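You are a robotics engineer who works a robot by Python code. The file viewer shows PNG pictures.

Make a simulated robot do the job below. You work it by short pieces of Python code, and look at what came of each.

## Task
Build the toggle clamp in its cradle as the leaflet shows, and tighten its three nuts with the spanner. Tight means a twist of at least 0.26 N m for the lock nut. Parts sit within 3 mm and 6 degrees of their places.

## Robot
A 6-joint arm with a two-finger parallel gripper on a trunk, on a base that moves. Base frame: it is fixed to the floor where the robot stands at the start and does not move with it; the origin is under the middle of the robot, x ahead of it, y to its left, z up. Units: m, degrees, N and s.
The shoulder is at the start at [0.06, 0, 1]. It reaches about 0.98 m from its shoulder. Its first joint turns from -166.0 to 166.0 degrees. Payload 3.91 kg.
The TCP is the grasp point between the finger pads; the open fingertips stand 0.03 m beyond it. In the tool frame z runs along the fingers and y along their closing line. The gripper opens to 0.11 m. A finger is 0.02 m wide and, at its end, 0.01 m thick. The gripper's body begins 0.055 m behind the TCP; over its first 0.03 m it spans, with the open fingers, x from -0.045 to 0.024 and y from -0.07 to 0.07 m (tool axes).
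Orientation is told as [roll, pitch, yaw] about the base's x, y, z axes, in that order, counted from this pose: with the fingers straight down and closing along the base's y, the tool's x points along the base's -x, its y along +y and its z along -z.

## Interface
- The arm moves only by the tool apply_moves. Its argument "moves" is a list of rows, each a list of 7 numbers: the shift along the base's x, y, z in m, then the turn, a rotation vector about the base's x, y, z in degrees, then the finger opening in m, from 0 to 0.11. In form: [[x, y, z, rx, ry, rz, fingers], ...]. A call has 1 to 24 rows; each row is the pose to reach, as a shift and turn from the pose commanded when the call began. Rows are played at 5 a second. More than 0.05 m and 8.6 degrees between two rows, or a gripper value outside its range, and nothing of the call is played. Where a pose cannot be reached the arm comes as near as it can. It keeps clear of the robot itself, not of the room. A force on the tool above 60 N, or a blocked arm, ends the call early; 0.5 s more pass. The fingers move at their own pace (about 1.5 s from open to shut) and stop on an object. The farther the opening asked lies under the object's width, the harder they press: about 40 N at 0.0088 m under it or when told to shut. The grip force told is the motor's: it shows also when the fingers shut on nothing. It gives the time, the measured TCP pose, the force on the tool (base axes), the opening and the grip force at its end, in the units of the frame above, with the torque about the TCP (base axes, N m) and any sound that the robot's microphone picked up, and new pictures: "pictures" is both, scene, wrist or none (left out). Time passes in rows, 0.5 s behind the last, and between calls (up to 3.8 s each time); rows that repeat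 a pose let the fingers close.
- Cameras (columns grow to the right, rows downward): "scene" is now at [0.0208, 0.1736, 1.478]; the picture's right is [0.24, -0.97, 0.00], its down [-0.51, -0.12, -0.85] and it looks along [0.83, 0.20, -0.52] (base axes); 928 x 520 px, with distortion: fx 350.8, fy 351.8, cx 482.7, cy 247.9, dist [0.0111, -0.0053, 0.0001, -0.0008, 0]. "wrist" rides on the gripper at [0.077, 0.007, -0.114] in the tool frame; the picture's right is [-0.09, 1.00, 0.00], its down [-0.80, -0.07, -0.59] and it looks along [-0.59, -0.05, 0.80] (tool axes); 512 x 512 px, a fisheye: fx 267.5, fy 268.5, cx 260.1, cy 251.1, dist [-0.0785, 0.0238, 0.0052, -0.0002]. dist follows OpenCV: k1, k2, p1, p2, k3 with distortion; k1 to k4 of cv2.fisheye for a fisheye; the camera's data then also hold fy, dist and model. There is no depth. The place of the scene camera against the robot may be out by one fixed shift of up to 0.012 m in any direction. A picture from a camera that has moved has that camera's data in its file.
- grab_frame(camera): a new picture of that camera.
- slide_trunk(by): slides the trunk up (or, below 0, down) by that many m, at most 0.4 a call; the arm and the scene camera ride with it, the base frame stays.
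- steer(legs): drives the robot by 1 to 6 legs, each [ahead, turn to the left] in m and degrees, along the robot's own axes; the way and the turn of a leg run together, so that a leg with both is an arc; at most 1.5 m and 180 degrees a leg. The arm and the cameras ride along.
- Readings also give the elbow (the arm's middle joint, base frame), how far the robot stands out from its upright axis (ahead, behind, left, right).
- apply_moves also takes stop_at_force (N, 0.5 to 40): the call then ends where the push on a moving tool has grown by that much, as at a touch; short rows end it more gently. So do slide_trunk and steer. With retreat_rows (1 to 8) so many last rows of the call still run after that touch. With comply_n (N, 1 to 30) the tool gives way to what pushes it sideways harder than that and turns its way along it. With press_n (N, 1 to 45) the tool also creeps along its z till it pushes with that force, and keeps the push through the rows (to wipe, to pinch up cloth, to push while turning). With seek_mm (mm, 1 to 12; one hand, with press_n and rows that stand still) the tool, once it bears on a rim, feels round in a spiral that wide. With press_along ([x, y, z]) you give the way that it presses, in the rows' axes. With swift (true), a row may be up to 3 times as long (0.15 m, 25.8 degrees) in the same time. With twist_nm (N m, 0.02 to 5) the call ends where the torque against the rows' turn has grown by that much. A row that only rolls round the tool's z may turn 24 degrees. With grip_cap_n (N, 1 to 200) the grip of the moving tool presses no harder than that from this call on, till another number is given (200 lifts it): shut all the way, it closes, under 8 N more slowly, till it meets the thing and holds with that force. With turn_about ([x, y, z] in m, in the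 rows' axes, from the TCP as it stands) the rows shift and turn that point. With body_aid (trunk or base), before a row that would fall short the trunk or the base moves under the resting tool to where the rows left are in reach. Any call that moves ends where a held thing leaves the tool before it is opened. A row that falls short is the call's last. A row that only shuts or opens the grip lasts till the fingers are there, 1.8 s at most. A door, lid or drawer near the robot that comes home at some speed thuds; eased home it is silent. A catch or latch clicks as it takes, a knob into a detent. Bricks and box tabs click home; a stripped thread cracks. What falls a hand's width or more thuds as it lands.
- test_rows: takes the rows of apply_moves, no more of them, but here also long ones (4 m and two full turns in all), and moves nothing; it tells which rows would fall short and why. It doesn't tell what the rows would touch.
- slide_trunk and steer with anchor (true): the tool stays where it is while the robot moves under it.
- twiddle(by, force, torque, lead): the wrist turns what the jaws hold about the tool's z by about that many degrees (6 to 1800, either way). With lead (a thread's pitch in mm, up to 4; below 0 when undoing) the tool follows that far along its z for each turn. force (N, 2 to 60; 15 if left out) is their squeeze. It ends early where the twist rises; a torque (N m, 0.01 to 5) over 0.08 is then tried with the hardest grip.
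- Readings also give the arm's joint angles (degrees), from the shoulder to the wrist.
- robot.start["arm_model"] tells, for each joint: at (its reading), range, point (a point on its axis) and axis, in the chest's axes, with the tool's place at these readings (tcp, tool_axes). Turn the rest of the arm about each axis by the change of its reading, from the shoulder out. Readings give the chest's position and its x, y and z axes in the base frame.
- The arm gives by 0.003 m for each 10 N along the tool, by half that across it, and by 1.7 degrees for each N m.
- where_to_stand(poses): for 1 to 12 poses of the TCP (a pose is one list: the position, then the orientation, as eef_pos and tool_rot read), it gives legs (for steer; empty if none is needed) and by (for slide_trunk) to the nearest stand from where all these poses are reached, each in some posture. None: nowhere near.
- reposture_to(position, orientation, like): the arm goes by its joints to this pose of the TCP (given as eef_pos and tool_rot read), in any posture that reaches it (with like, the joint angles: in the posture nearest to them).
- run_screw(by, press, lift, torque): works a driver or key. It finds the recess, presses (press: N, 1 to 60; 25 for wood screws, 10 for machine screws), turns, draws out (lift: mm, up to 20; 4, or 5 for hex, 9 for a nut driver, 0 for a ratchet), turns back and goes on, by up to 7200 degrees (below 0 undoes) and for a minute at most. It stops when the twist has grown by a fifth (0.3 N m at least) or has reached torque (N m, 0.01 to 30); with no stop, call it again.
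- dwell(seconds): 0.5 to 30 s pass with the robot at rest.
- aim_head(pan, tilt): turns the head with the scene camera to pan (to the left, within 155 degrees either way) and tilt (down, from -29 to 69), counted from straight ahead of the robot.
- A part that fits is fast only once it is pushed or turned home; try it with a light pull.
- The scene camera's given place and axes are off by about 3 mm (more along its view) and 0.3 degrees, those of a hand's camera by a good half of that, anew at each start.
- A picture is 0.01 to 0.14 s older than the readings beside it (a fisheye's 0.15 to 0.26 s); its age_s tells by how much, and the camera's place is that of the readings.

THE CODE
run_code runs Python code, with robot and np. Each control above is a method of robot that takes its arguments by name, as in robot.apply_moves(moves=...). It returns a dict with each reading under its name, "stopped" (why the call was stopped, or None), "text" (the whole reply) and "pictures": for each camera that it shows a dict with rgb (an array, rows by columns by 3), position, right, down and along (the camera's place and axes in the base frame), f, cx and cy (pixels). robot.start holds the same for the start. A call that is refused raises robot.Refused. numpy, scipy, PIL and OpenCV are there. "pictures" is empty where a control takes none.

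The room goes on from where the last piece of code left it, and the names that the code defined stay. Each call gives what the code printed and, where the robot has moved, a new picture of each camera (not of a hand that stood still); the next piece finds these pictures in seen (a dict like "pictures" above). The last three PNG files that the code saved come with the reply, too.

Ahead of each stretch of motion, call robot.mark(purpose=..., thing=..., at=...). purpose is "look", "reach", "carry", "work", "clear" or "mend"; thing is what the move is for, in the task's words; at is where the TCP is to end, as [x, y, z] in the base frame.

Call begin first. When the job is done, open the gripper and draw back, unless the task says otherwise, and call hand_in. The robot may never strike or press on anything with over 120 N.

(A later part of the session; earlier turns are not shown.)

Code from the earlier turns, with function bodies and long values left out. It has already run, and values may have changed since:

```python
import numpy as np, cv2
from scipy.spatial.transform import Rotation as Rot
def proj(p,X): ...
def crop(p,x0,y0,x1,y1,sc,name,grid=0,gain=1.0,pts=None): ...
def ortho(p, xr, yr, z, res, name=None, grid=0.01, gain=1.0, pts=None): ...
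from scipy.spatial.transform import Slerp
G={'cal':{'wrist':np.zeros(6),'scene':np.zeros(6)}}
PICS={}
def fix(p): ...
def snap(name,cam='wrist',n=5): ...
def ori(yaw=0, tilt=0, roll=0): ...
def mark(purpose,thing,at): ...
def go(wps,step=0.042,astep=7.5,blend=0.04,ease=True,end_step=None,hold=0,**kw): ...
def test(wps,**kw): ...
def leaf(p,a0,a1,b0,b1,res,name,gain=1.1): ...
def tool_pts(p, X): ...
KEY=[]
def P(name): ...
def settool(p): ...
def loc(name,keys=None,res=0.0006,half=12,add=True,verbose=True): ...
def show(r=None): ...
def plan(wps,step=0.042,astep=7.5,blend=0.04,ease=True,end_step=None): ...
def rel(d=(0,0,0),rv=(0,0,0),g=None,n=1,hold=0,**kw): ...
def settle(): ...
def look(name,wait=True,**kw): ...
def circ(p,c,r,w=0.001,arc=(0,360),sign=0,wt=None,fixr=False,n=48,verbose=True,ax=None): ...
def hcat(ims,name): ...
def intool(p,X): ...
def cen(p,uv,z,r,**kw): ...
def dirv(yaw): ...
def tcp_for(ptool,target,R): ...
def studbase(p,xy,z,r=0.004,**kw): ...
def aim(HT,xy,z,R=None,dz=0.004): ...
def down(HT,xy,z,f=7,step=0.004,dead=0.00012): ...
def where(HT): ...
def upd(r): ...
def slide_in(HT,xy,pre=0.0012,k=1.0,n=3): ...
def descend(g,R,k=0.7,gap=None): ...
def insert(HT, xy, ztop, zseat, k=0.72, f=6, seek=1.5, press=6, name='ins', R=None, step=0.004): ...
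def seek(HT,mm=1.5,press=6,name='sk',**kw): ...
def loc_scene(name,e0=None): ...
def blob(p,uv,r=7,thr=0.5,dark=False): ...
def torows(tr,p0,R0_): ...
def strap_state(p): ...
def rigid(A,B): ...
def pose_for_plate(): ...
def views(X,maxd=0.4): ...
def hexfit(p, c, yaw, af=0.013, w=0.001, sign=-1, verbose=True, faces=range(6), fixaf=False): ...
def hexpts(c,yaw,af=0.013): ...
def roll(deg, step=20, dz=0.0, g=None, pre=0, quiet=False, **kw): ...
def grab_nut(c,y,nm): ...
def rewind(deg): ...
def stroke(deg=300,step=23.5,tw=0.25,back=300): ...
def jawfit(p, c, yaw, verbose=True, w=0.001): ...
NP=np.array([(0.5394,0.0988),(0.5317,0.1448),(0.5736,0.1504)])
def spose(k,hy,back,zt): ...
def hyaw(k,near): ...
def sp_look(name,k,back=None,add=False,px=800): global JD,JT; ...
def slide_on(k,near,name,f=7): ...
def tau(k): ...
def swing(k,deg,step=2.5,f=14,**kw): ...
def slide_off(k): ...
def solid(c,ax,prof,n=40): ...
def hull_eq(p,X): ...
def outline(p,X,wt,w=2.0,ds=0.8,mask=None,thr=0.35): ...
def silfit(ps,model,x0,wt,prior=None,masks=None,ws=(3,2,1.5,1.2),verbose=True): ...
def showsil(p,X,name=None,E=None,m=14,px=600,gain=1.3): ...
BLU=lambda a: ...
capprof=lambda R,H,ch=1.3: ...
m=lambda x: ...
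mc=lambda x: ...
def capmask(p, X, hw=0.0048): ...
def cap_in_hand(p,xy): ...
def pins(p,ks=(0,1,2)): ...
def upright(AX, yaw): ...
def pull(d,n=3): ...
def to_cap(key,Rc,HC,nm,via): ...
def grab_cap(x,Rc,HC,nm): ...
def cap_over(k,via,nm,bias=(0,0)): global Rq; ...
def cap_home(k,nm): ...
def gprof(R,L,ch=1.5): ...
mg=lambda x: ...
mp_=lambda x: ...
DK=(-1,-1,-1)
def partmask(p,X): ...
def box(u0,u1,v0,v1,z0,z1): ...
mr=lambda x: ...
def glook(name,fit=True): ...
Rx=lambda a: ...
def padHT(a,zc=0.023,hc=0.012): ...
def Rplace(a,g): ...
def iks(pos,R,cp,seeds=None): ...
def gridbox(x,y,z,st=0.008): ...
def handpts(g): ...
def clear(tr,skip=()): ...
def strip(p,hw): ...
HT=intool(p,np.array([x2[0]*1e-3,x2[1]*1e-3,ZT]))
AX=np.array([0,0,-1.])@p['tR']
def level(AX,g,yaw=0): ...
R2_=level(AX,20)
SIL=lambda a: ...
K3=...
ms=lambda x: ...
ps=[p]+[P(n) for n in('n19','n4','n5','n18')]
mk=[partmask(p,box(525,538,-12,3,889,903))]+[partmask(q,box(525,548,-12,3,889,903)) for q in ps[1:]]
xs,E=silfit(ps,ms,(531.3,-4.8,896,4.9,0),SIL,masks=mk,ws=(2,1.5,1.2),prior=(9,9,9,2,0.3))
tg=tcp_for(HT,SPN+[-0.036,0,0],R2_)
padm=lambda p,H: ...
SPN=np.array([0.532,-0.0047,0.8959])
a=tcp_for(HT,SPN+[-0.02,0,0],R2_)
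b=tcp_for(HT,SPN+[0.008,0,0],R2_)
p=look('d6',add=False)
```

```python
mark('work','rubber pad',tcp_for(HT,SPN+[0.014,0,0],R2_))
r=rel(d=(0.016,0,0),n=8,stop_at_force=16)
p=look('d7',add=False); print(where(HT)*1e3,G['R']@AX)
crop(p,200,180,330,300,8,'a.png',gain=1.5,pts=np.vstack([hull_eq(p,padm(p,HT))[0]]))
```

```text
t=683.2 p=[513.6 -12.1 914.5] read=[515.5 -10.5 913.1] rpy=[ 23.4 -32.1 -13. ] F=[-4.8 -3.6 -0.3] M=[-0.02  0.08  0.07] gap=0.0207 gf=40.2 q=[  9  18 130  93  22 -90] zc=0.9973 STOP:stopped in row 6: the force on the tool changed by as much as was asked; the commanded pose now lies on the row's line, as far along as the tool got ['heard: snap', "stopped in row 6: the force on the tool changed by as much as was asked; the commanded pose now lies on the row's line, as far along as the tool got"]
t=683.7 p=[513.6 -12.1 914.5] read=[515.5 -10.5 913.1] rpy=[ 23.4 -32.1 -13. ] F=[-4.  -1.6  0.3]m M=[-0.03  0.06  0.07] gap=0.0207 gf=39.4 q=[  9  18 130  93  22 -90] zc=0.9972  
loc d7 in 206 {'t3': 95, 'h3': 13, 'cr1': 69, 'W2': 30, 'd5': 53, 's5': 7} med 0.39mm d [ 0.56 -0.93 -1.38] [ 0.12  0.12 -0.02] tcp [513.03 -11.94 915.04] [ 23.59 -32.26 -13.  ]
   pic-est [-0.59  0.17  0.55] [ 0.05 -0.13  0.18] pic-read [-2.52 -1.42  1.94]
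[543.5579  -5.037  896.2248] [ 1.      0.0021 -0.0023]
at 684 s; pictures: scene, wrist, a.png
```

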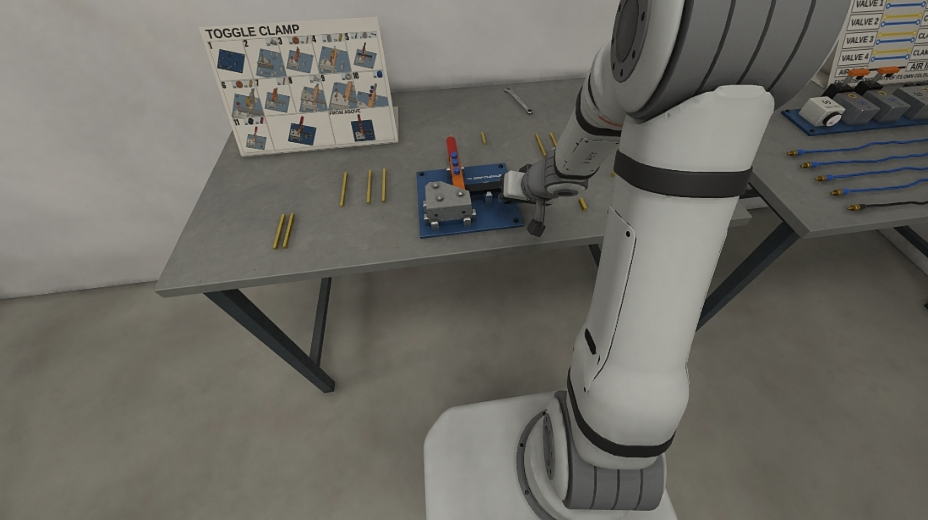

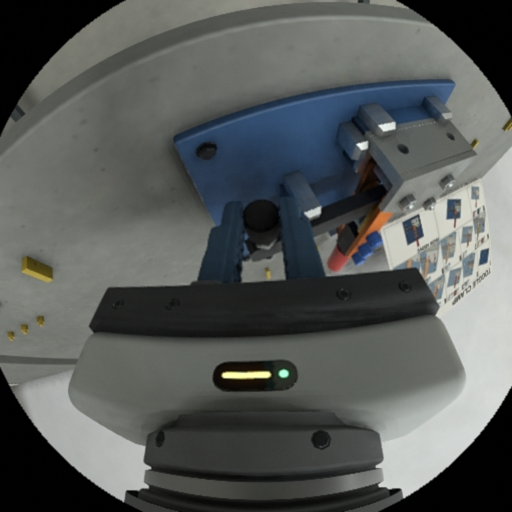

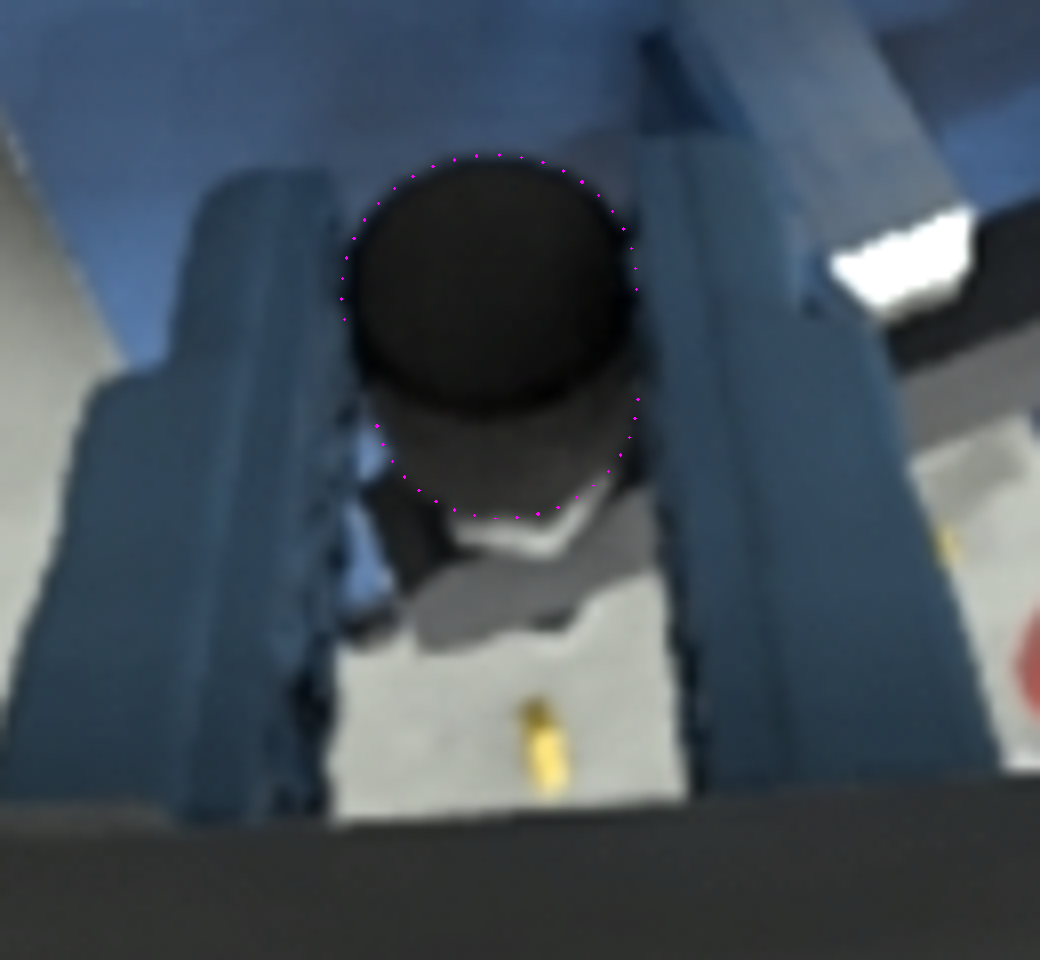

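```python
r=pull((-0.003,0,0),n=3)
```

```text
t=684.8 p=[510.  -11.9 915. ] read=[515.6 -11.  913.1] rpy=[ 23.7 -32.2 -13.5] F=[ 4.  -0.1  1.3]m M=[-0.16 -0.   -0.12] gap=0.0207 gf=40.0 q=[  9  18 130  94  22 -91] zc=0.9973  
moved [ 0.1 -0.4  0. ]
at 685 s; pictures: scene, wrist
```

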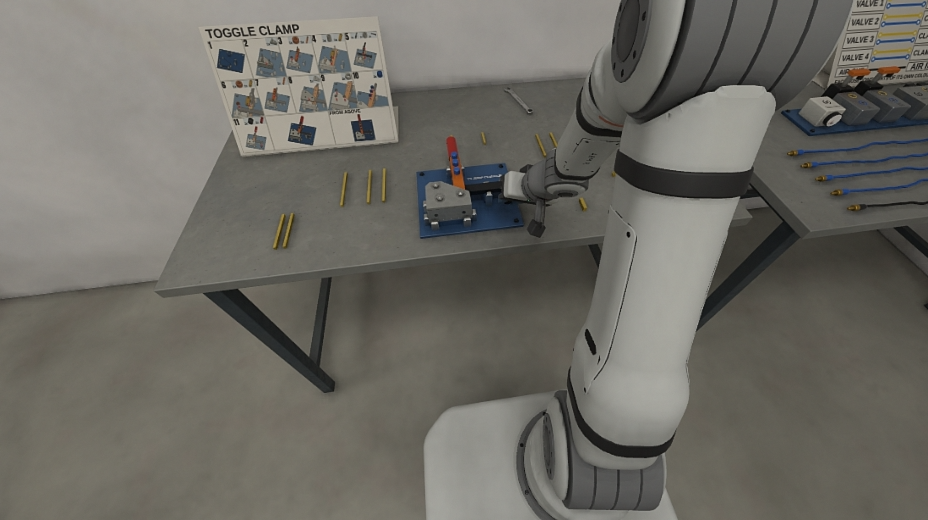

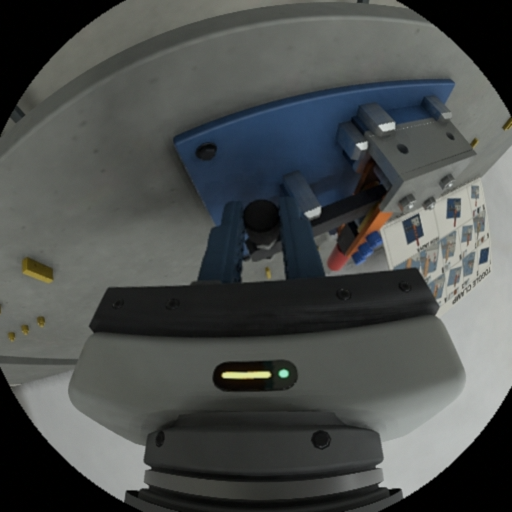

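```python
p0=G['p'].copy(); zt=G['R'][:,2]
fin=np.array([0.53,-0.01,1.06])
wz=[(p0-zt*0.04,None,0.04),((0.49,-0.02,1.0),Slerp([0,1],Rot.from_matrix([G['R'],ori(10,8)]))(0.45).as_matrix(),0.08),(fin,ori(10,8),0.08)]
test(wz); clear(plan(wz)[2:])
mark('clear','rubber pad',fin)
rel(g=0.04,quiet=True)
go(wz,blend=0.02)
p=look('z1',add=False)
ortho(p,(0.46,0.80),(-0.06,0.22),0.905,0.00034,'a.png',grid=0.02,gain=1.25)
s=snap('z2','scene'); crop(s,150,0,760,310,2.6,'b.png',gain=1.3)
```

```text
rows 8 ik err 0.0000 end [  1.  13. 100.   2.  58. -13.] min [  1.   8. 100.   2.  23. -87.] max [ 12.  15. 132.  89.  58. -13.]
every row is in reach
[((45.4, 0), ('fing', 'base')), ((58.9, 0), ('fing', 'spindle')), ((69.8, 0), ('fing', 'arm')), ((75.1, 0), ('fing', 'plate')), ((75.4, 0), ('fing', 'posts')), ((79.4, 0), ('fing', 'table')), ((99.4, 0), ('fing', 'handle')), ((122.2, 0), ('body', 'base'))]
t=687.7 p=[ 530.  -10. 1060.] read=[ 533.9   -8.1 1059.3] rpy=[ 0.1 -8.4  9.5] F=[-0.1  0.7 -0.2] M=[ 0.01  0.02 -0.02] gap=0.0800 gf=0.0 q=[  1  14 100   2  58 -12] zc=0.9972  
t=688.2 p=[ 530.  -10. 1060.] read=[ 533.8   -8.3 1059.1] rpy=[ 0.2 -8.5  9.5] F=[ 0.2  0.2 -0.1]m M=[-0.01  0.   -0.02] gap=0.0800 gf=0.1 q=[  1  14 100   2  58 -12] zc=0.9973  
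loc z1 in 630 {'t3': 259, 'h3': 89, 'W2': 96, 'cr1': 201, 'l3': 31, 's5': 20} med 0.48mm d [ 0.04 -1.26 -1.08] [-0.01  0.05 -0.23] tcp [ 531.9   -10.52 1060.81] [ 0.19 -8.44  9.45]
   pic-est [ 1.9  -0.52  0.81] [ 0.26 -0.4  -0.53] pic-read [-1.92 -2.19  1.71]
at 688 s; pictures: scene, wrist, a.png, b.png
```

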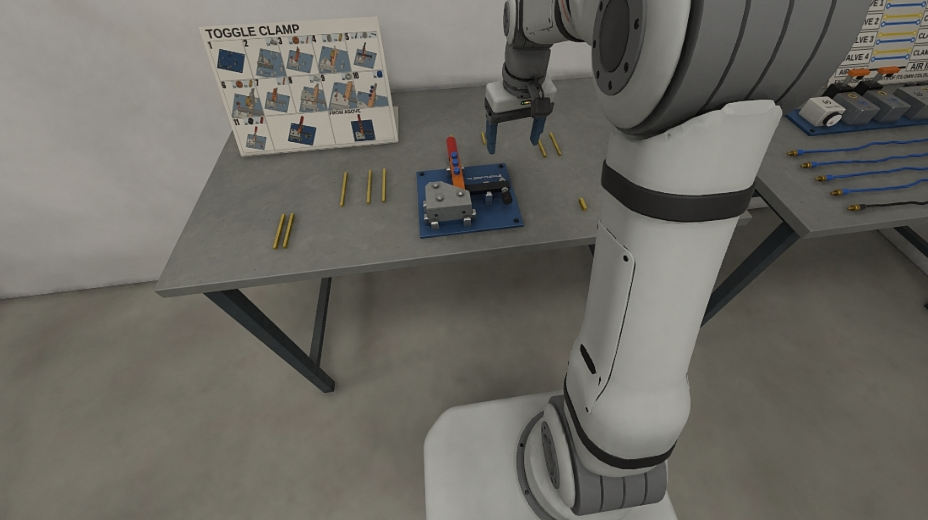

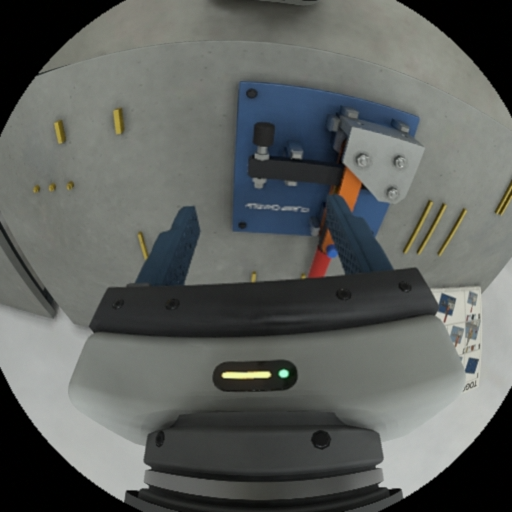

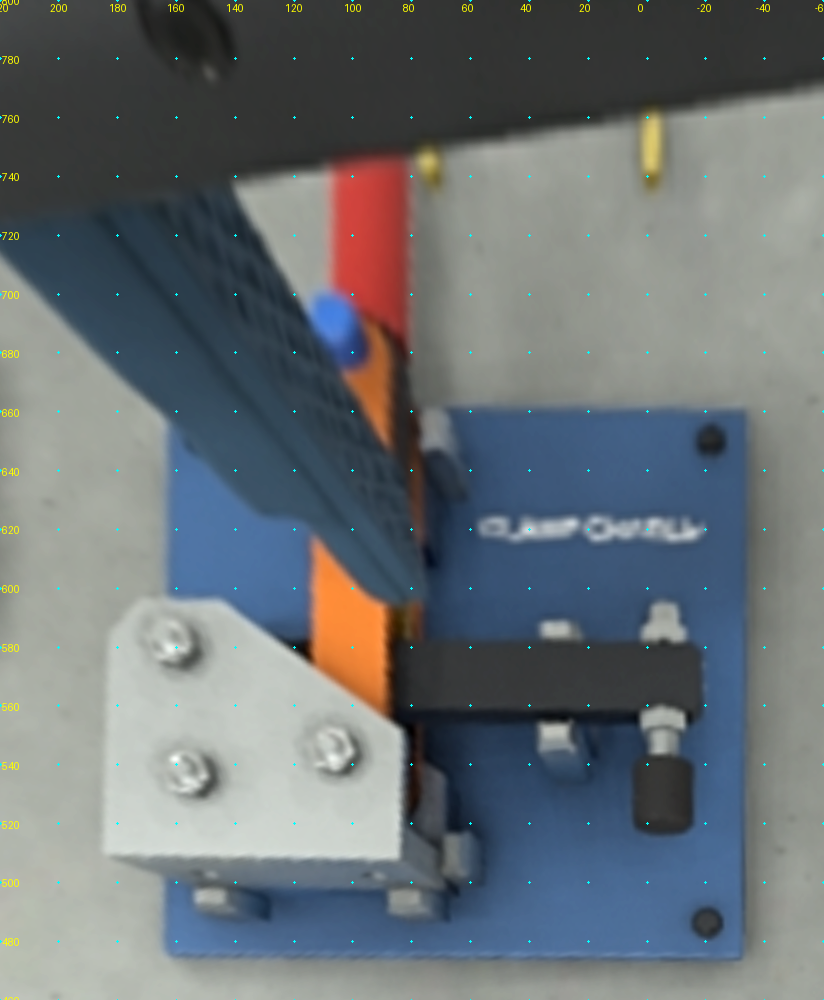

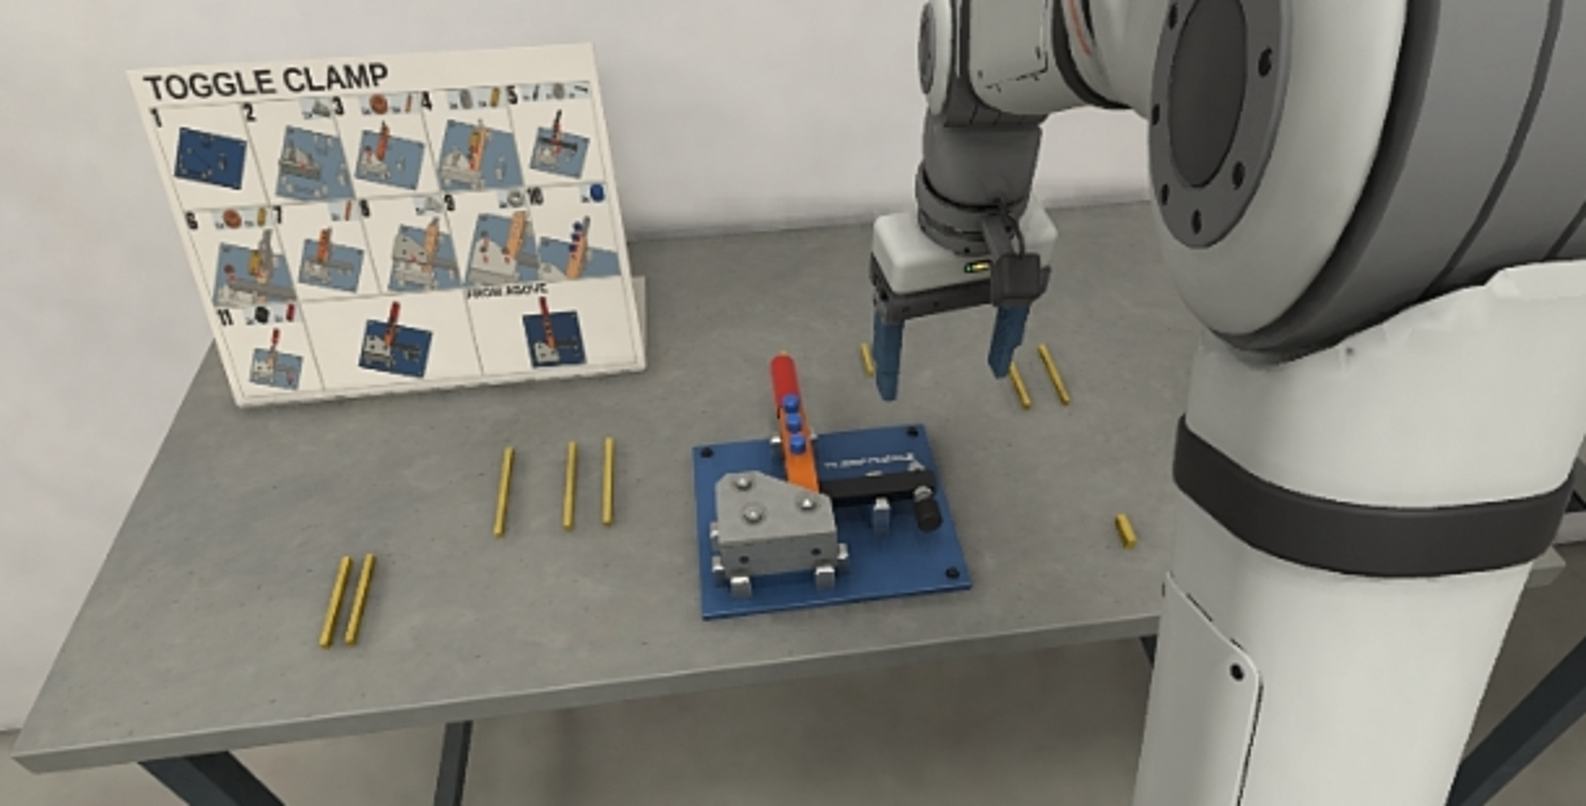

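```python
leaf(P('lf2'),0.10,0.42,0.0,0.115,0.0002,'a.png',gain=1.3)
p=P('z1')
for k in range(3): circ(p,np.r_[NP[k],0.9256],0.0029,w=0.0008)
mpd=lambda x: solid(np.array(x[:3])*1e-3,-dirv(x[3]),capprof(10.7,21.6,1.5))
x,E=silfit([p],mpd,(543.5,-4.8,896,0),DK,prior=(9,9,.05,5),ws=(2,1.5,1.2))
ims=[crop(P('d4'),290,100,420,230,6,None,gain=1.3),crop(p,300,95,430,225,6,None,gain=1.3)]
hcat(ims,'b.png')
```

```text
circ [539.24  98.54 925.6 ] d 5.88 n 29 res 0.09
circ [531.24 144.52 925.6 ] d 5.70 n 25 res 0.19
circ [573.55 150.33 925.6 ] d 5.89 n 32 res 0.08
sil [543.09  -4.65 896.     0.22] n [93] res 0.10 px
at 688 s; pictures: a.png, b.png
```

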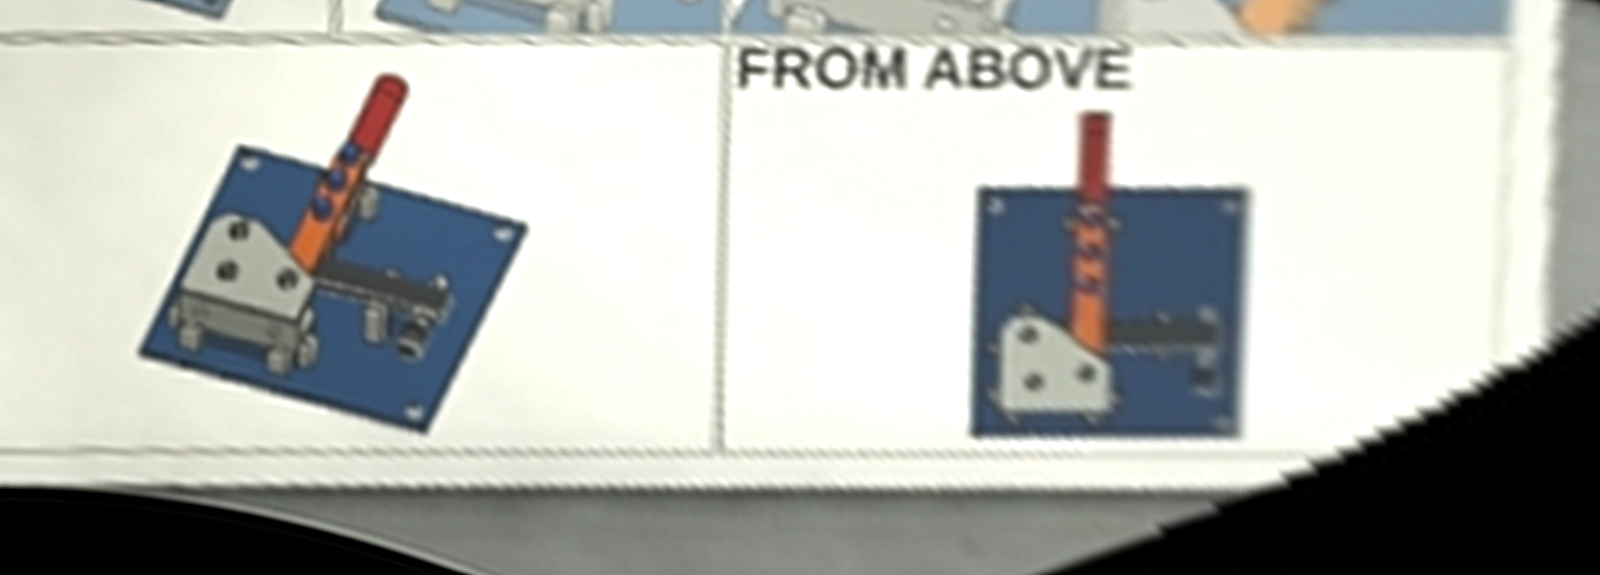

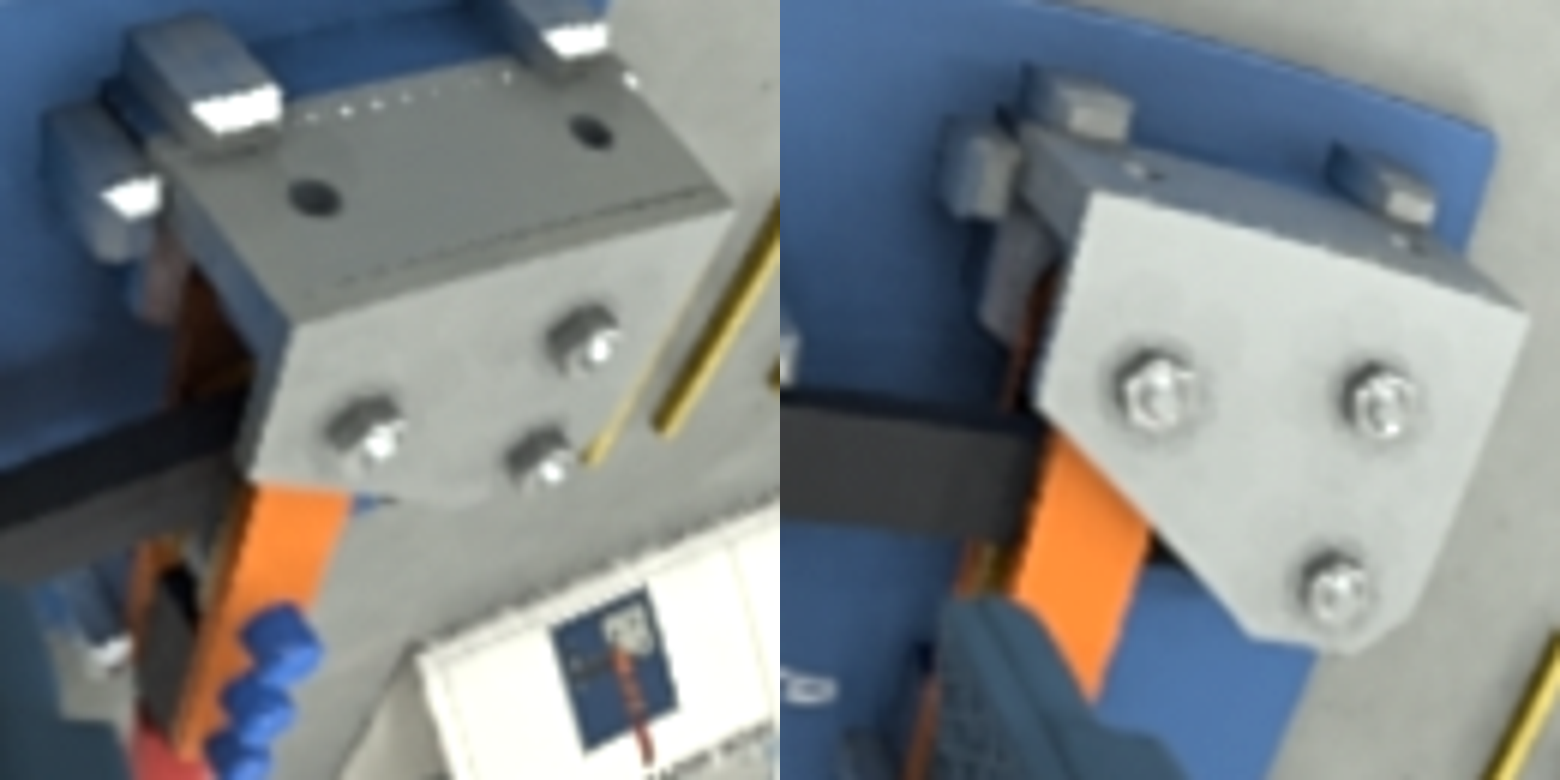

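Request:
hand_in()

```text
Handed in.
```

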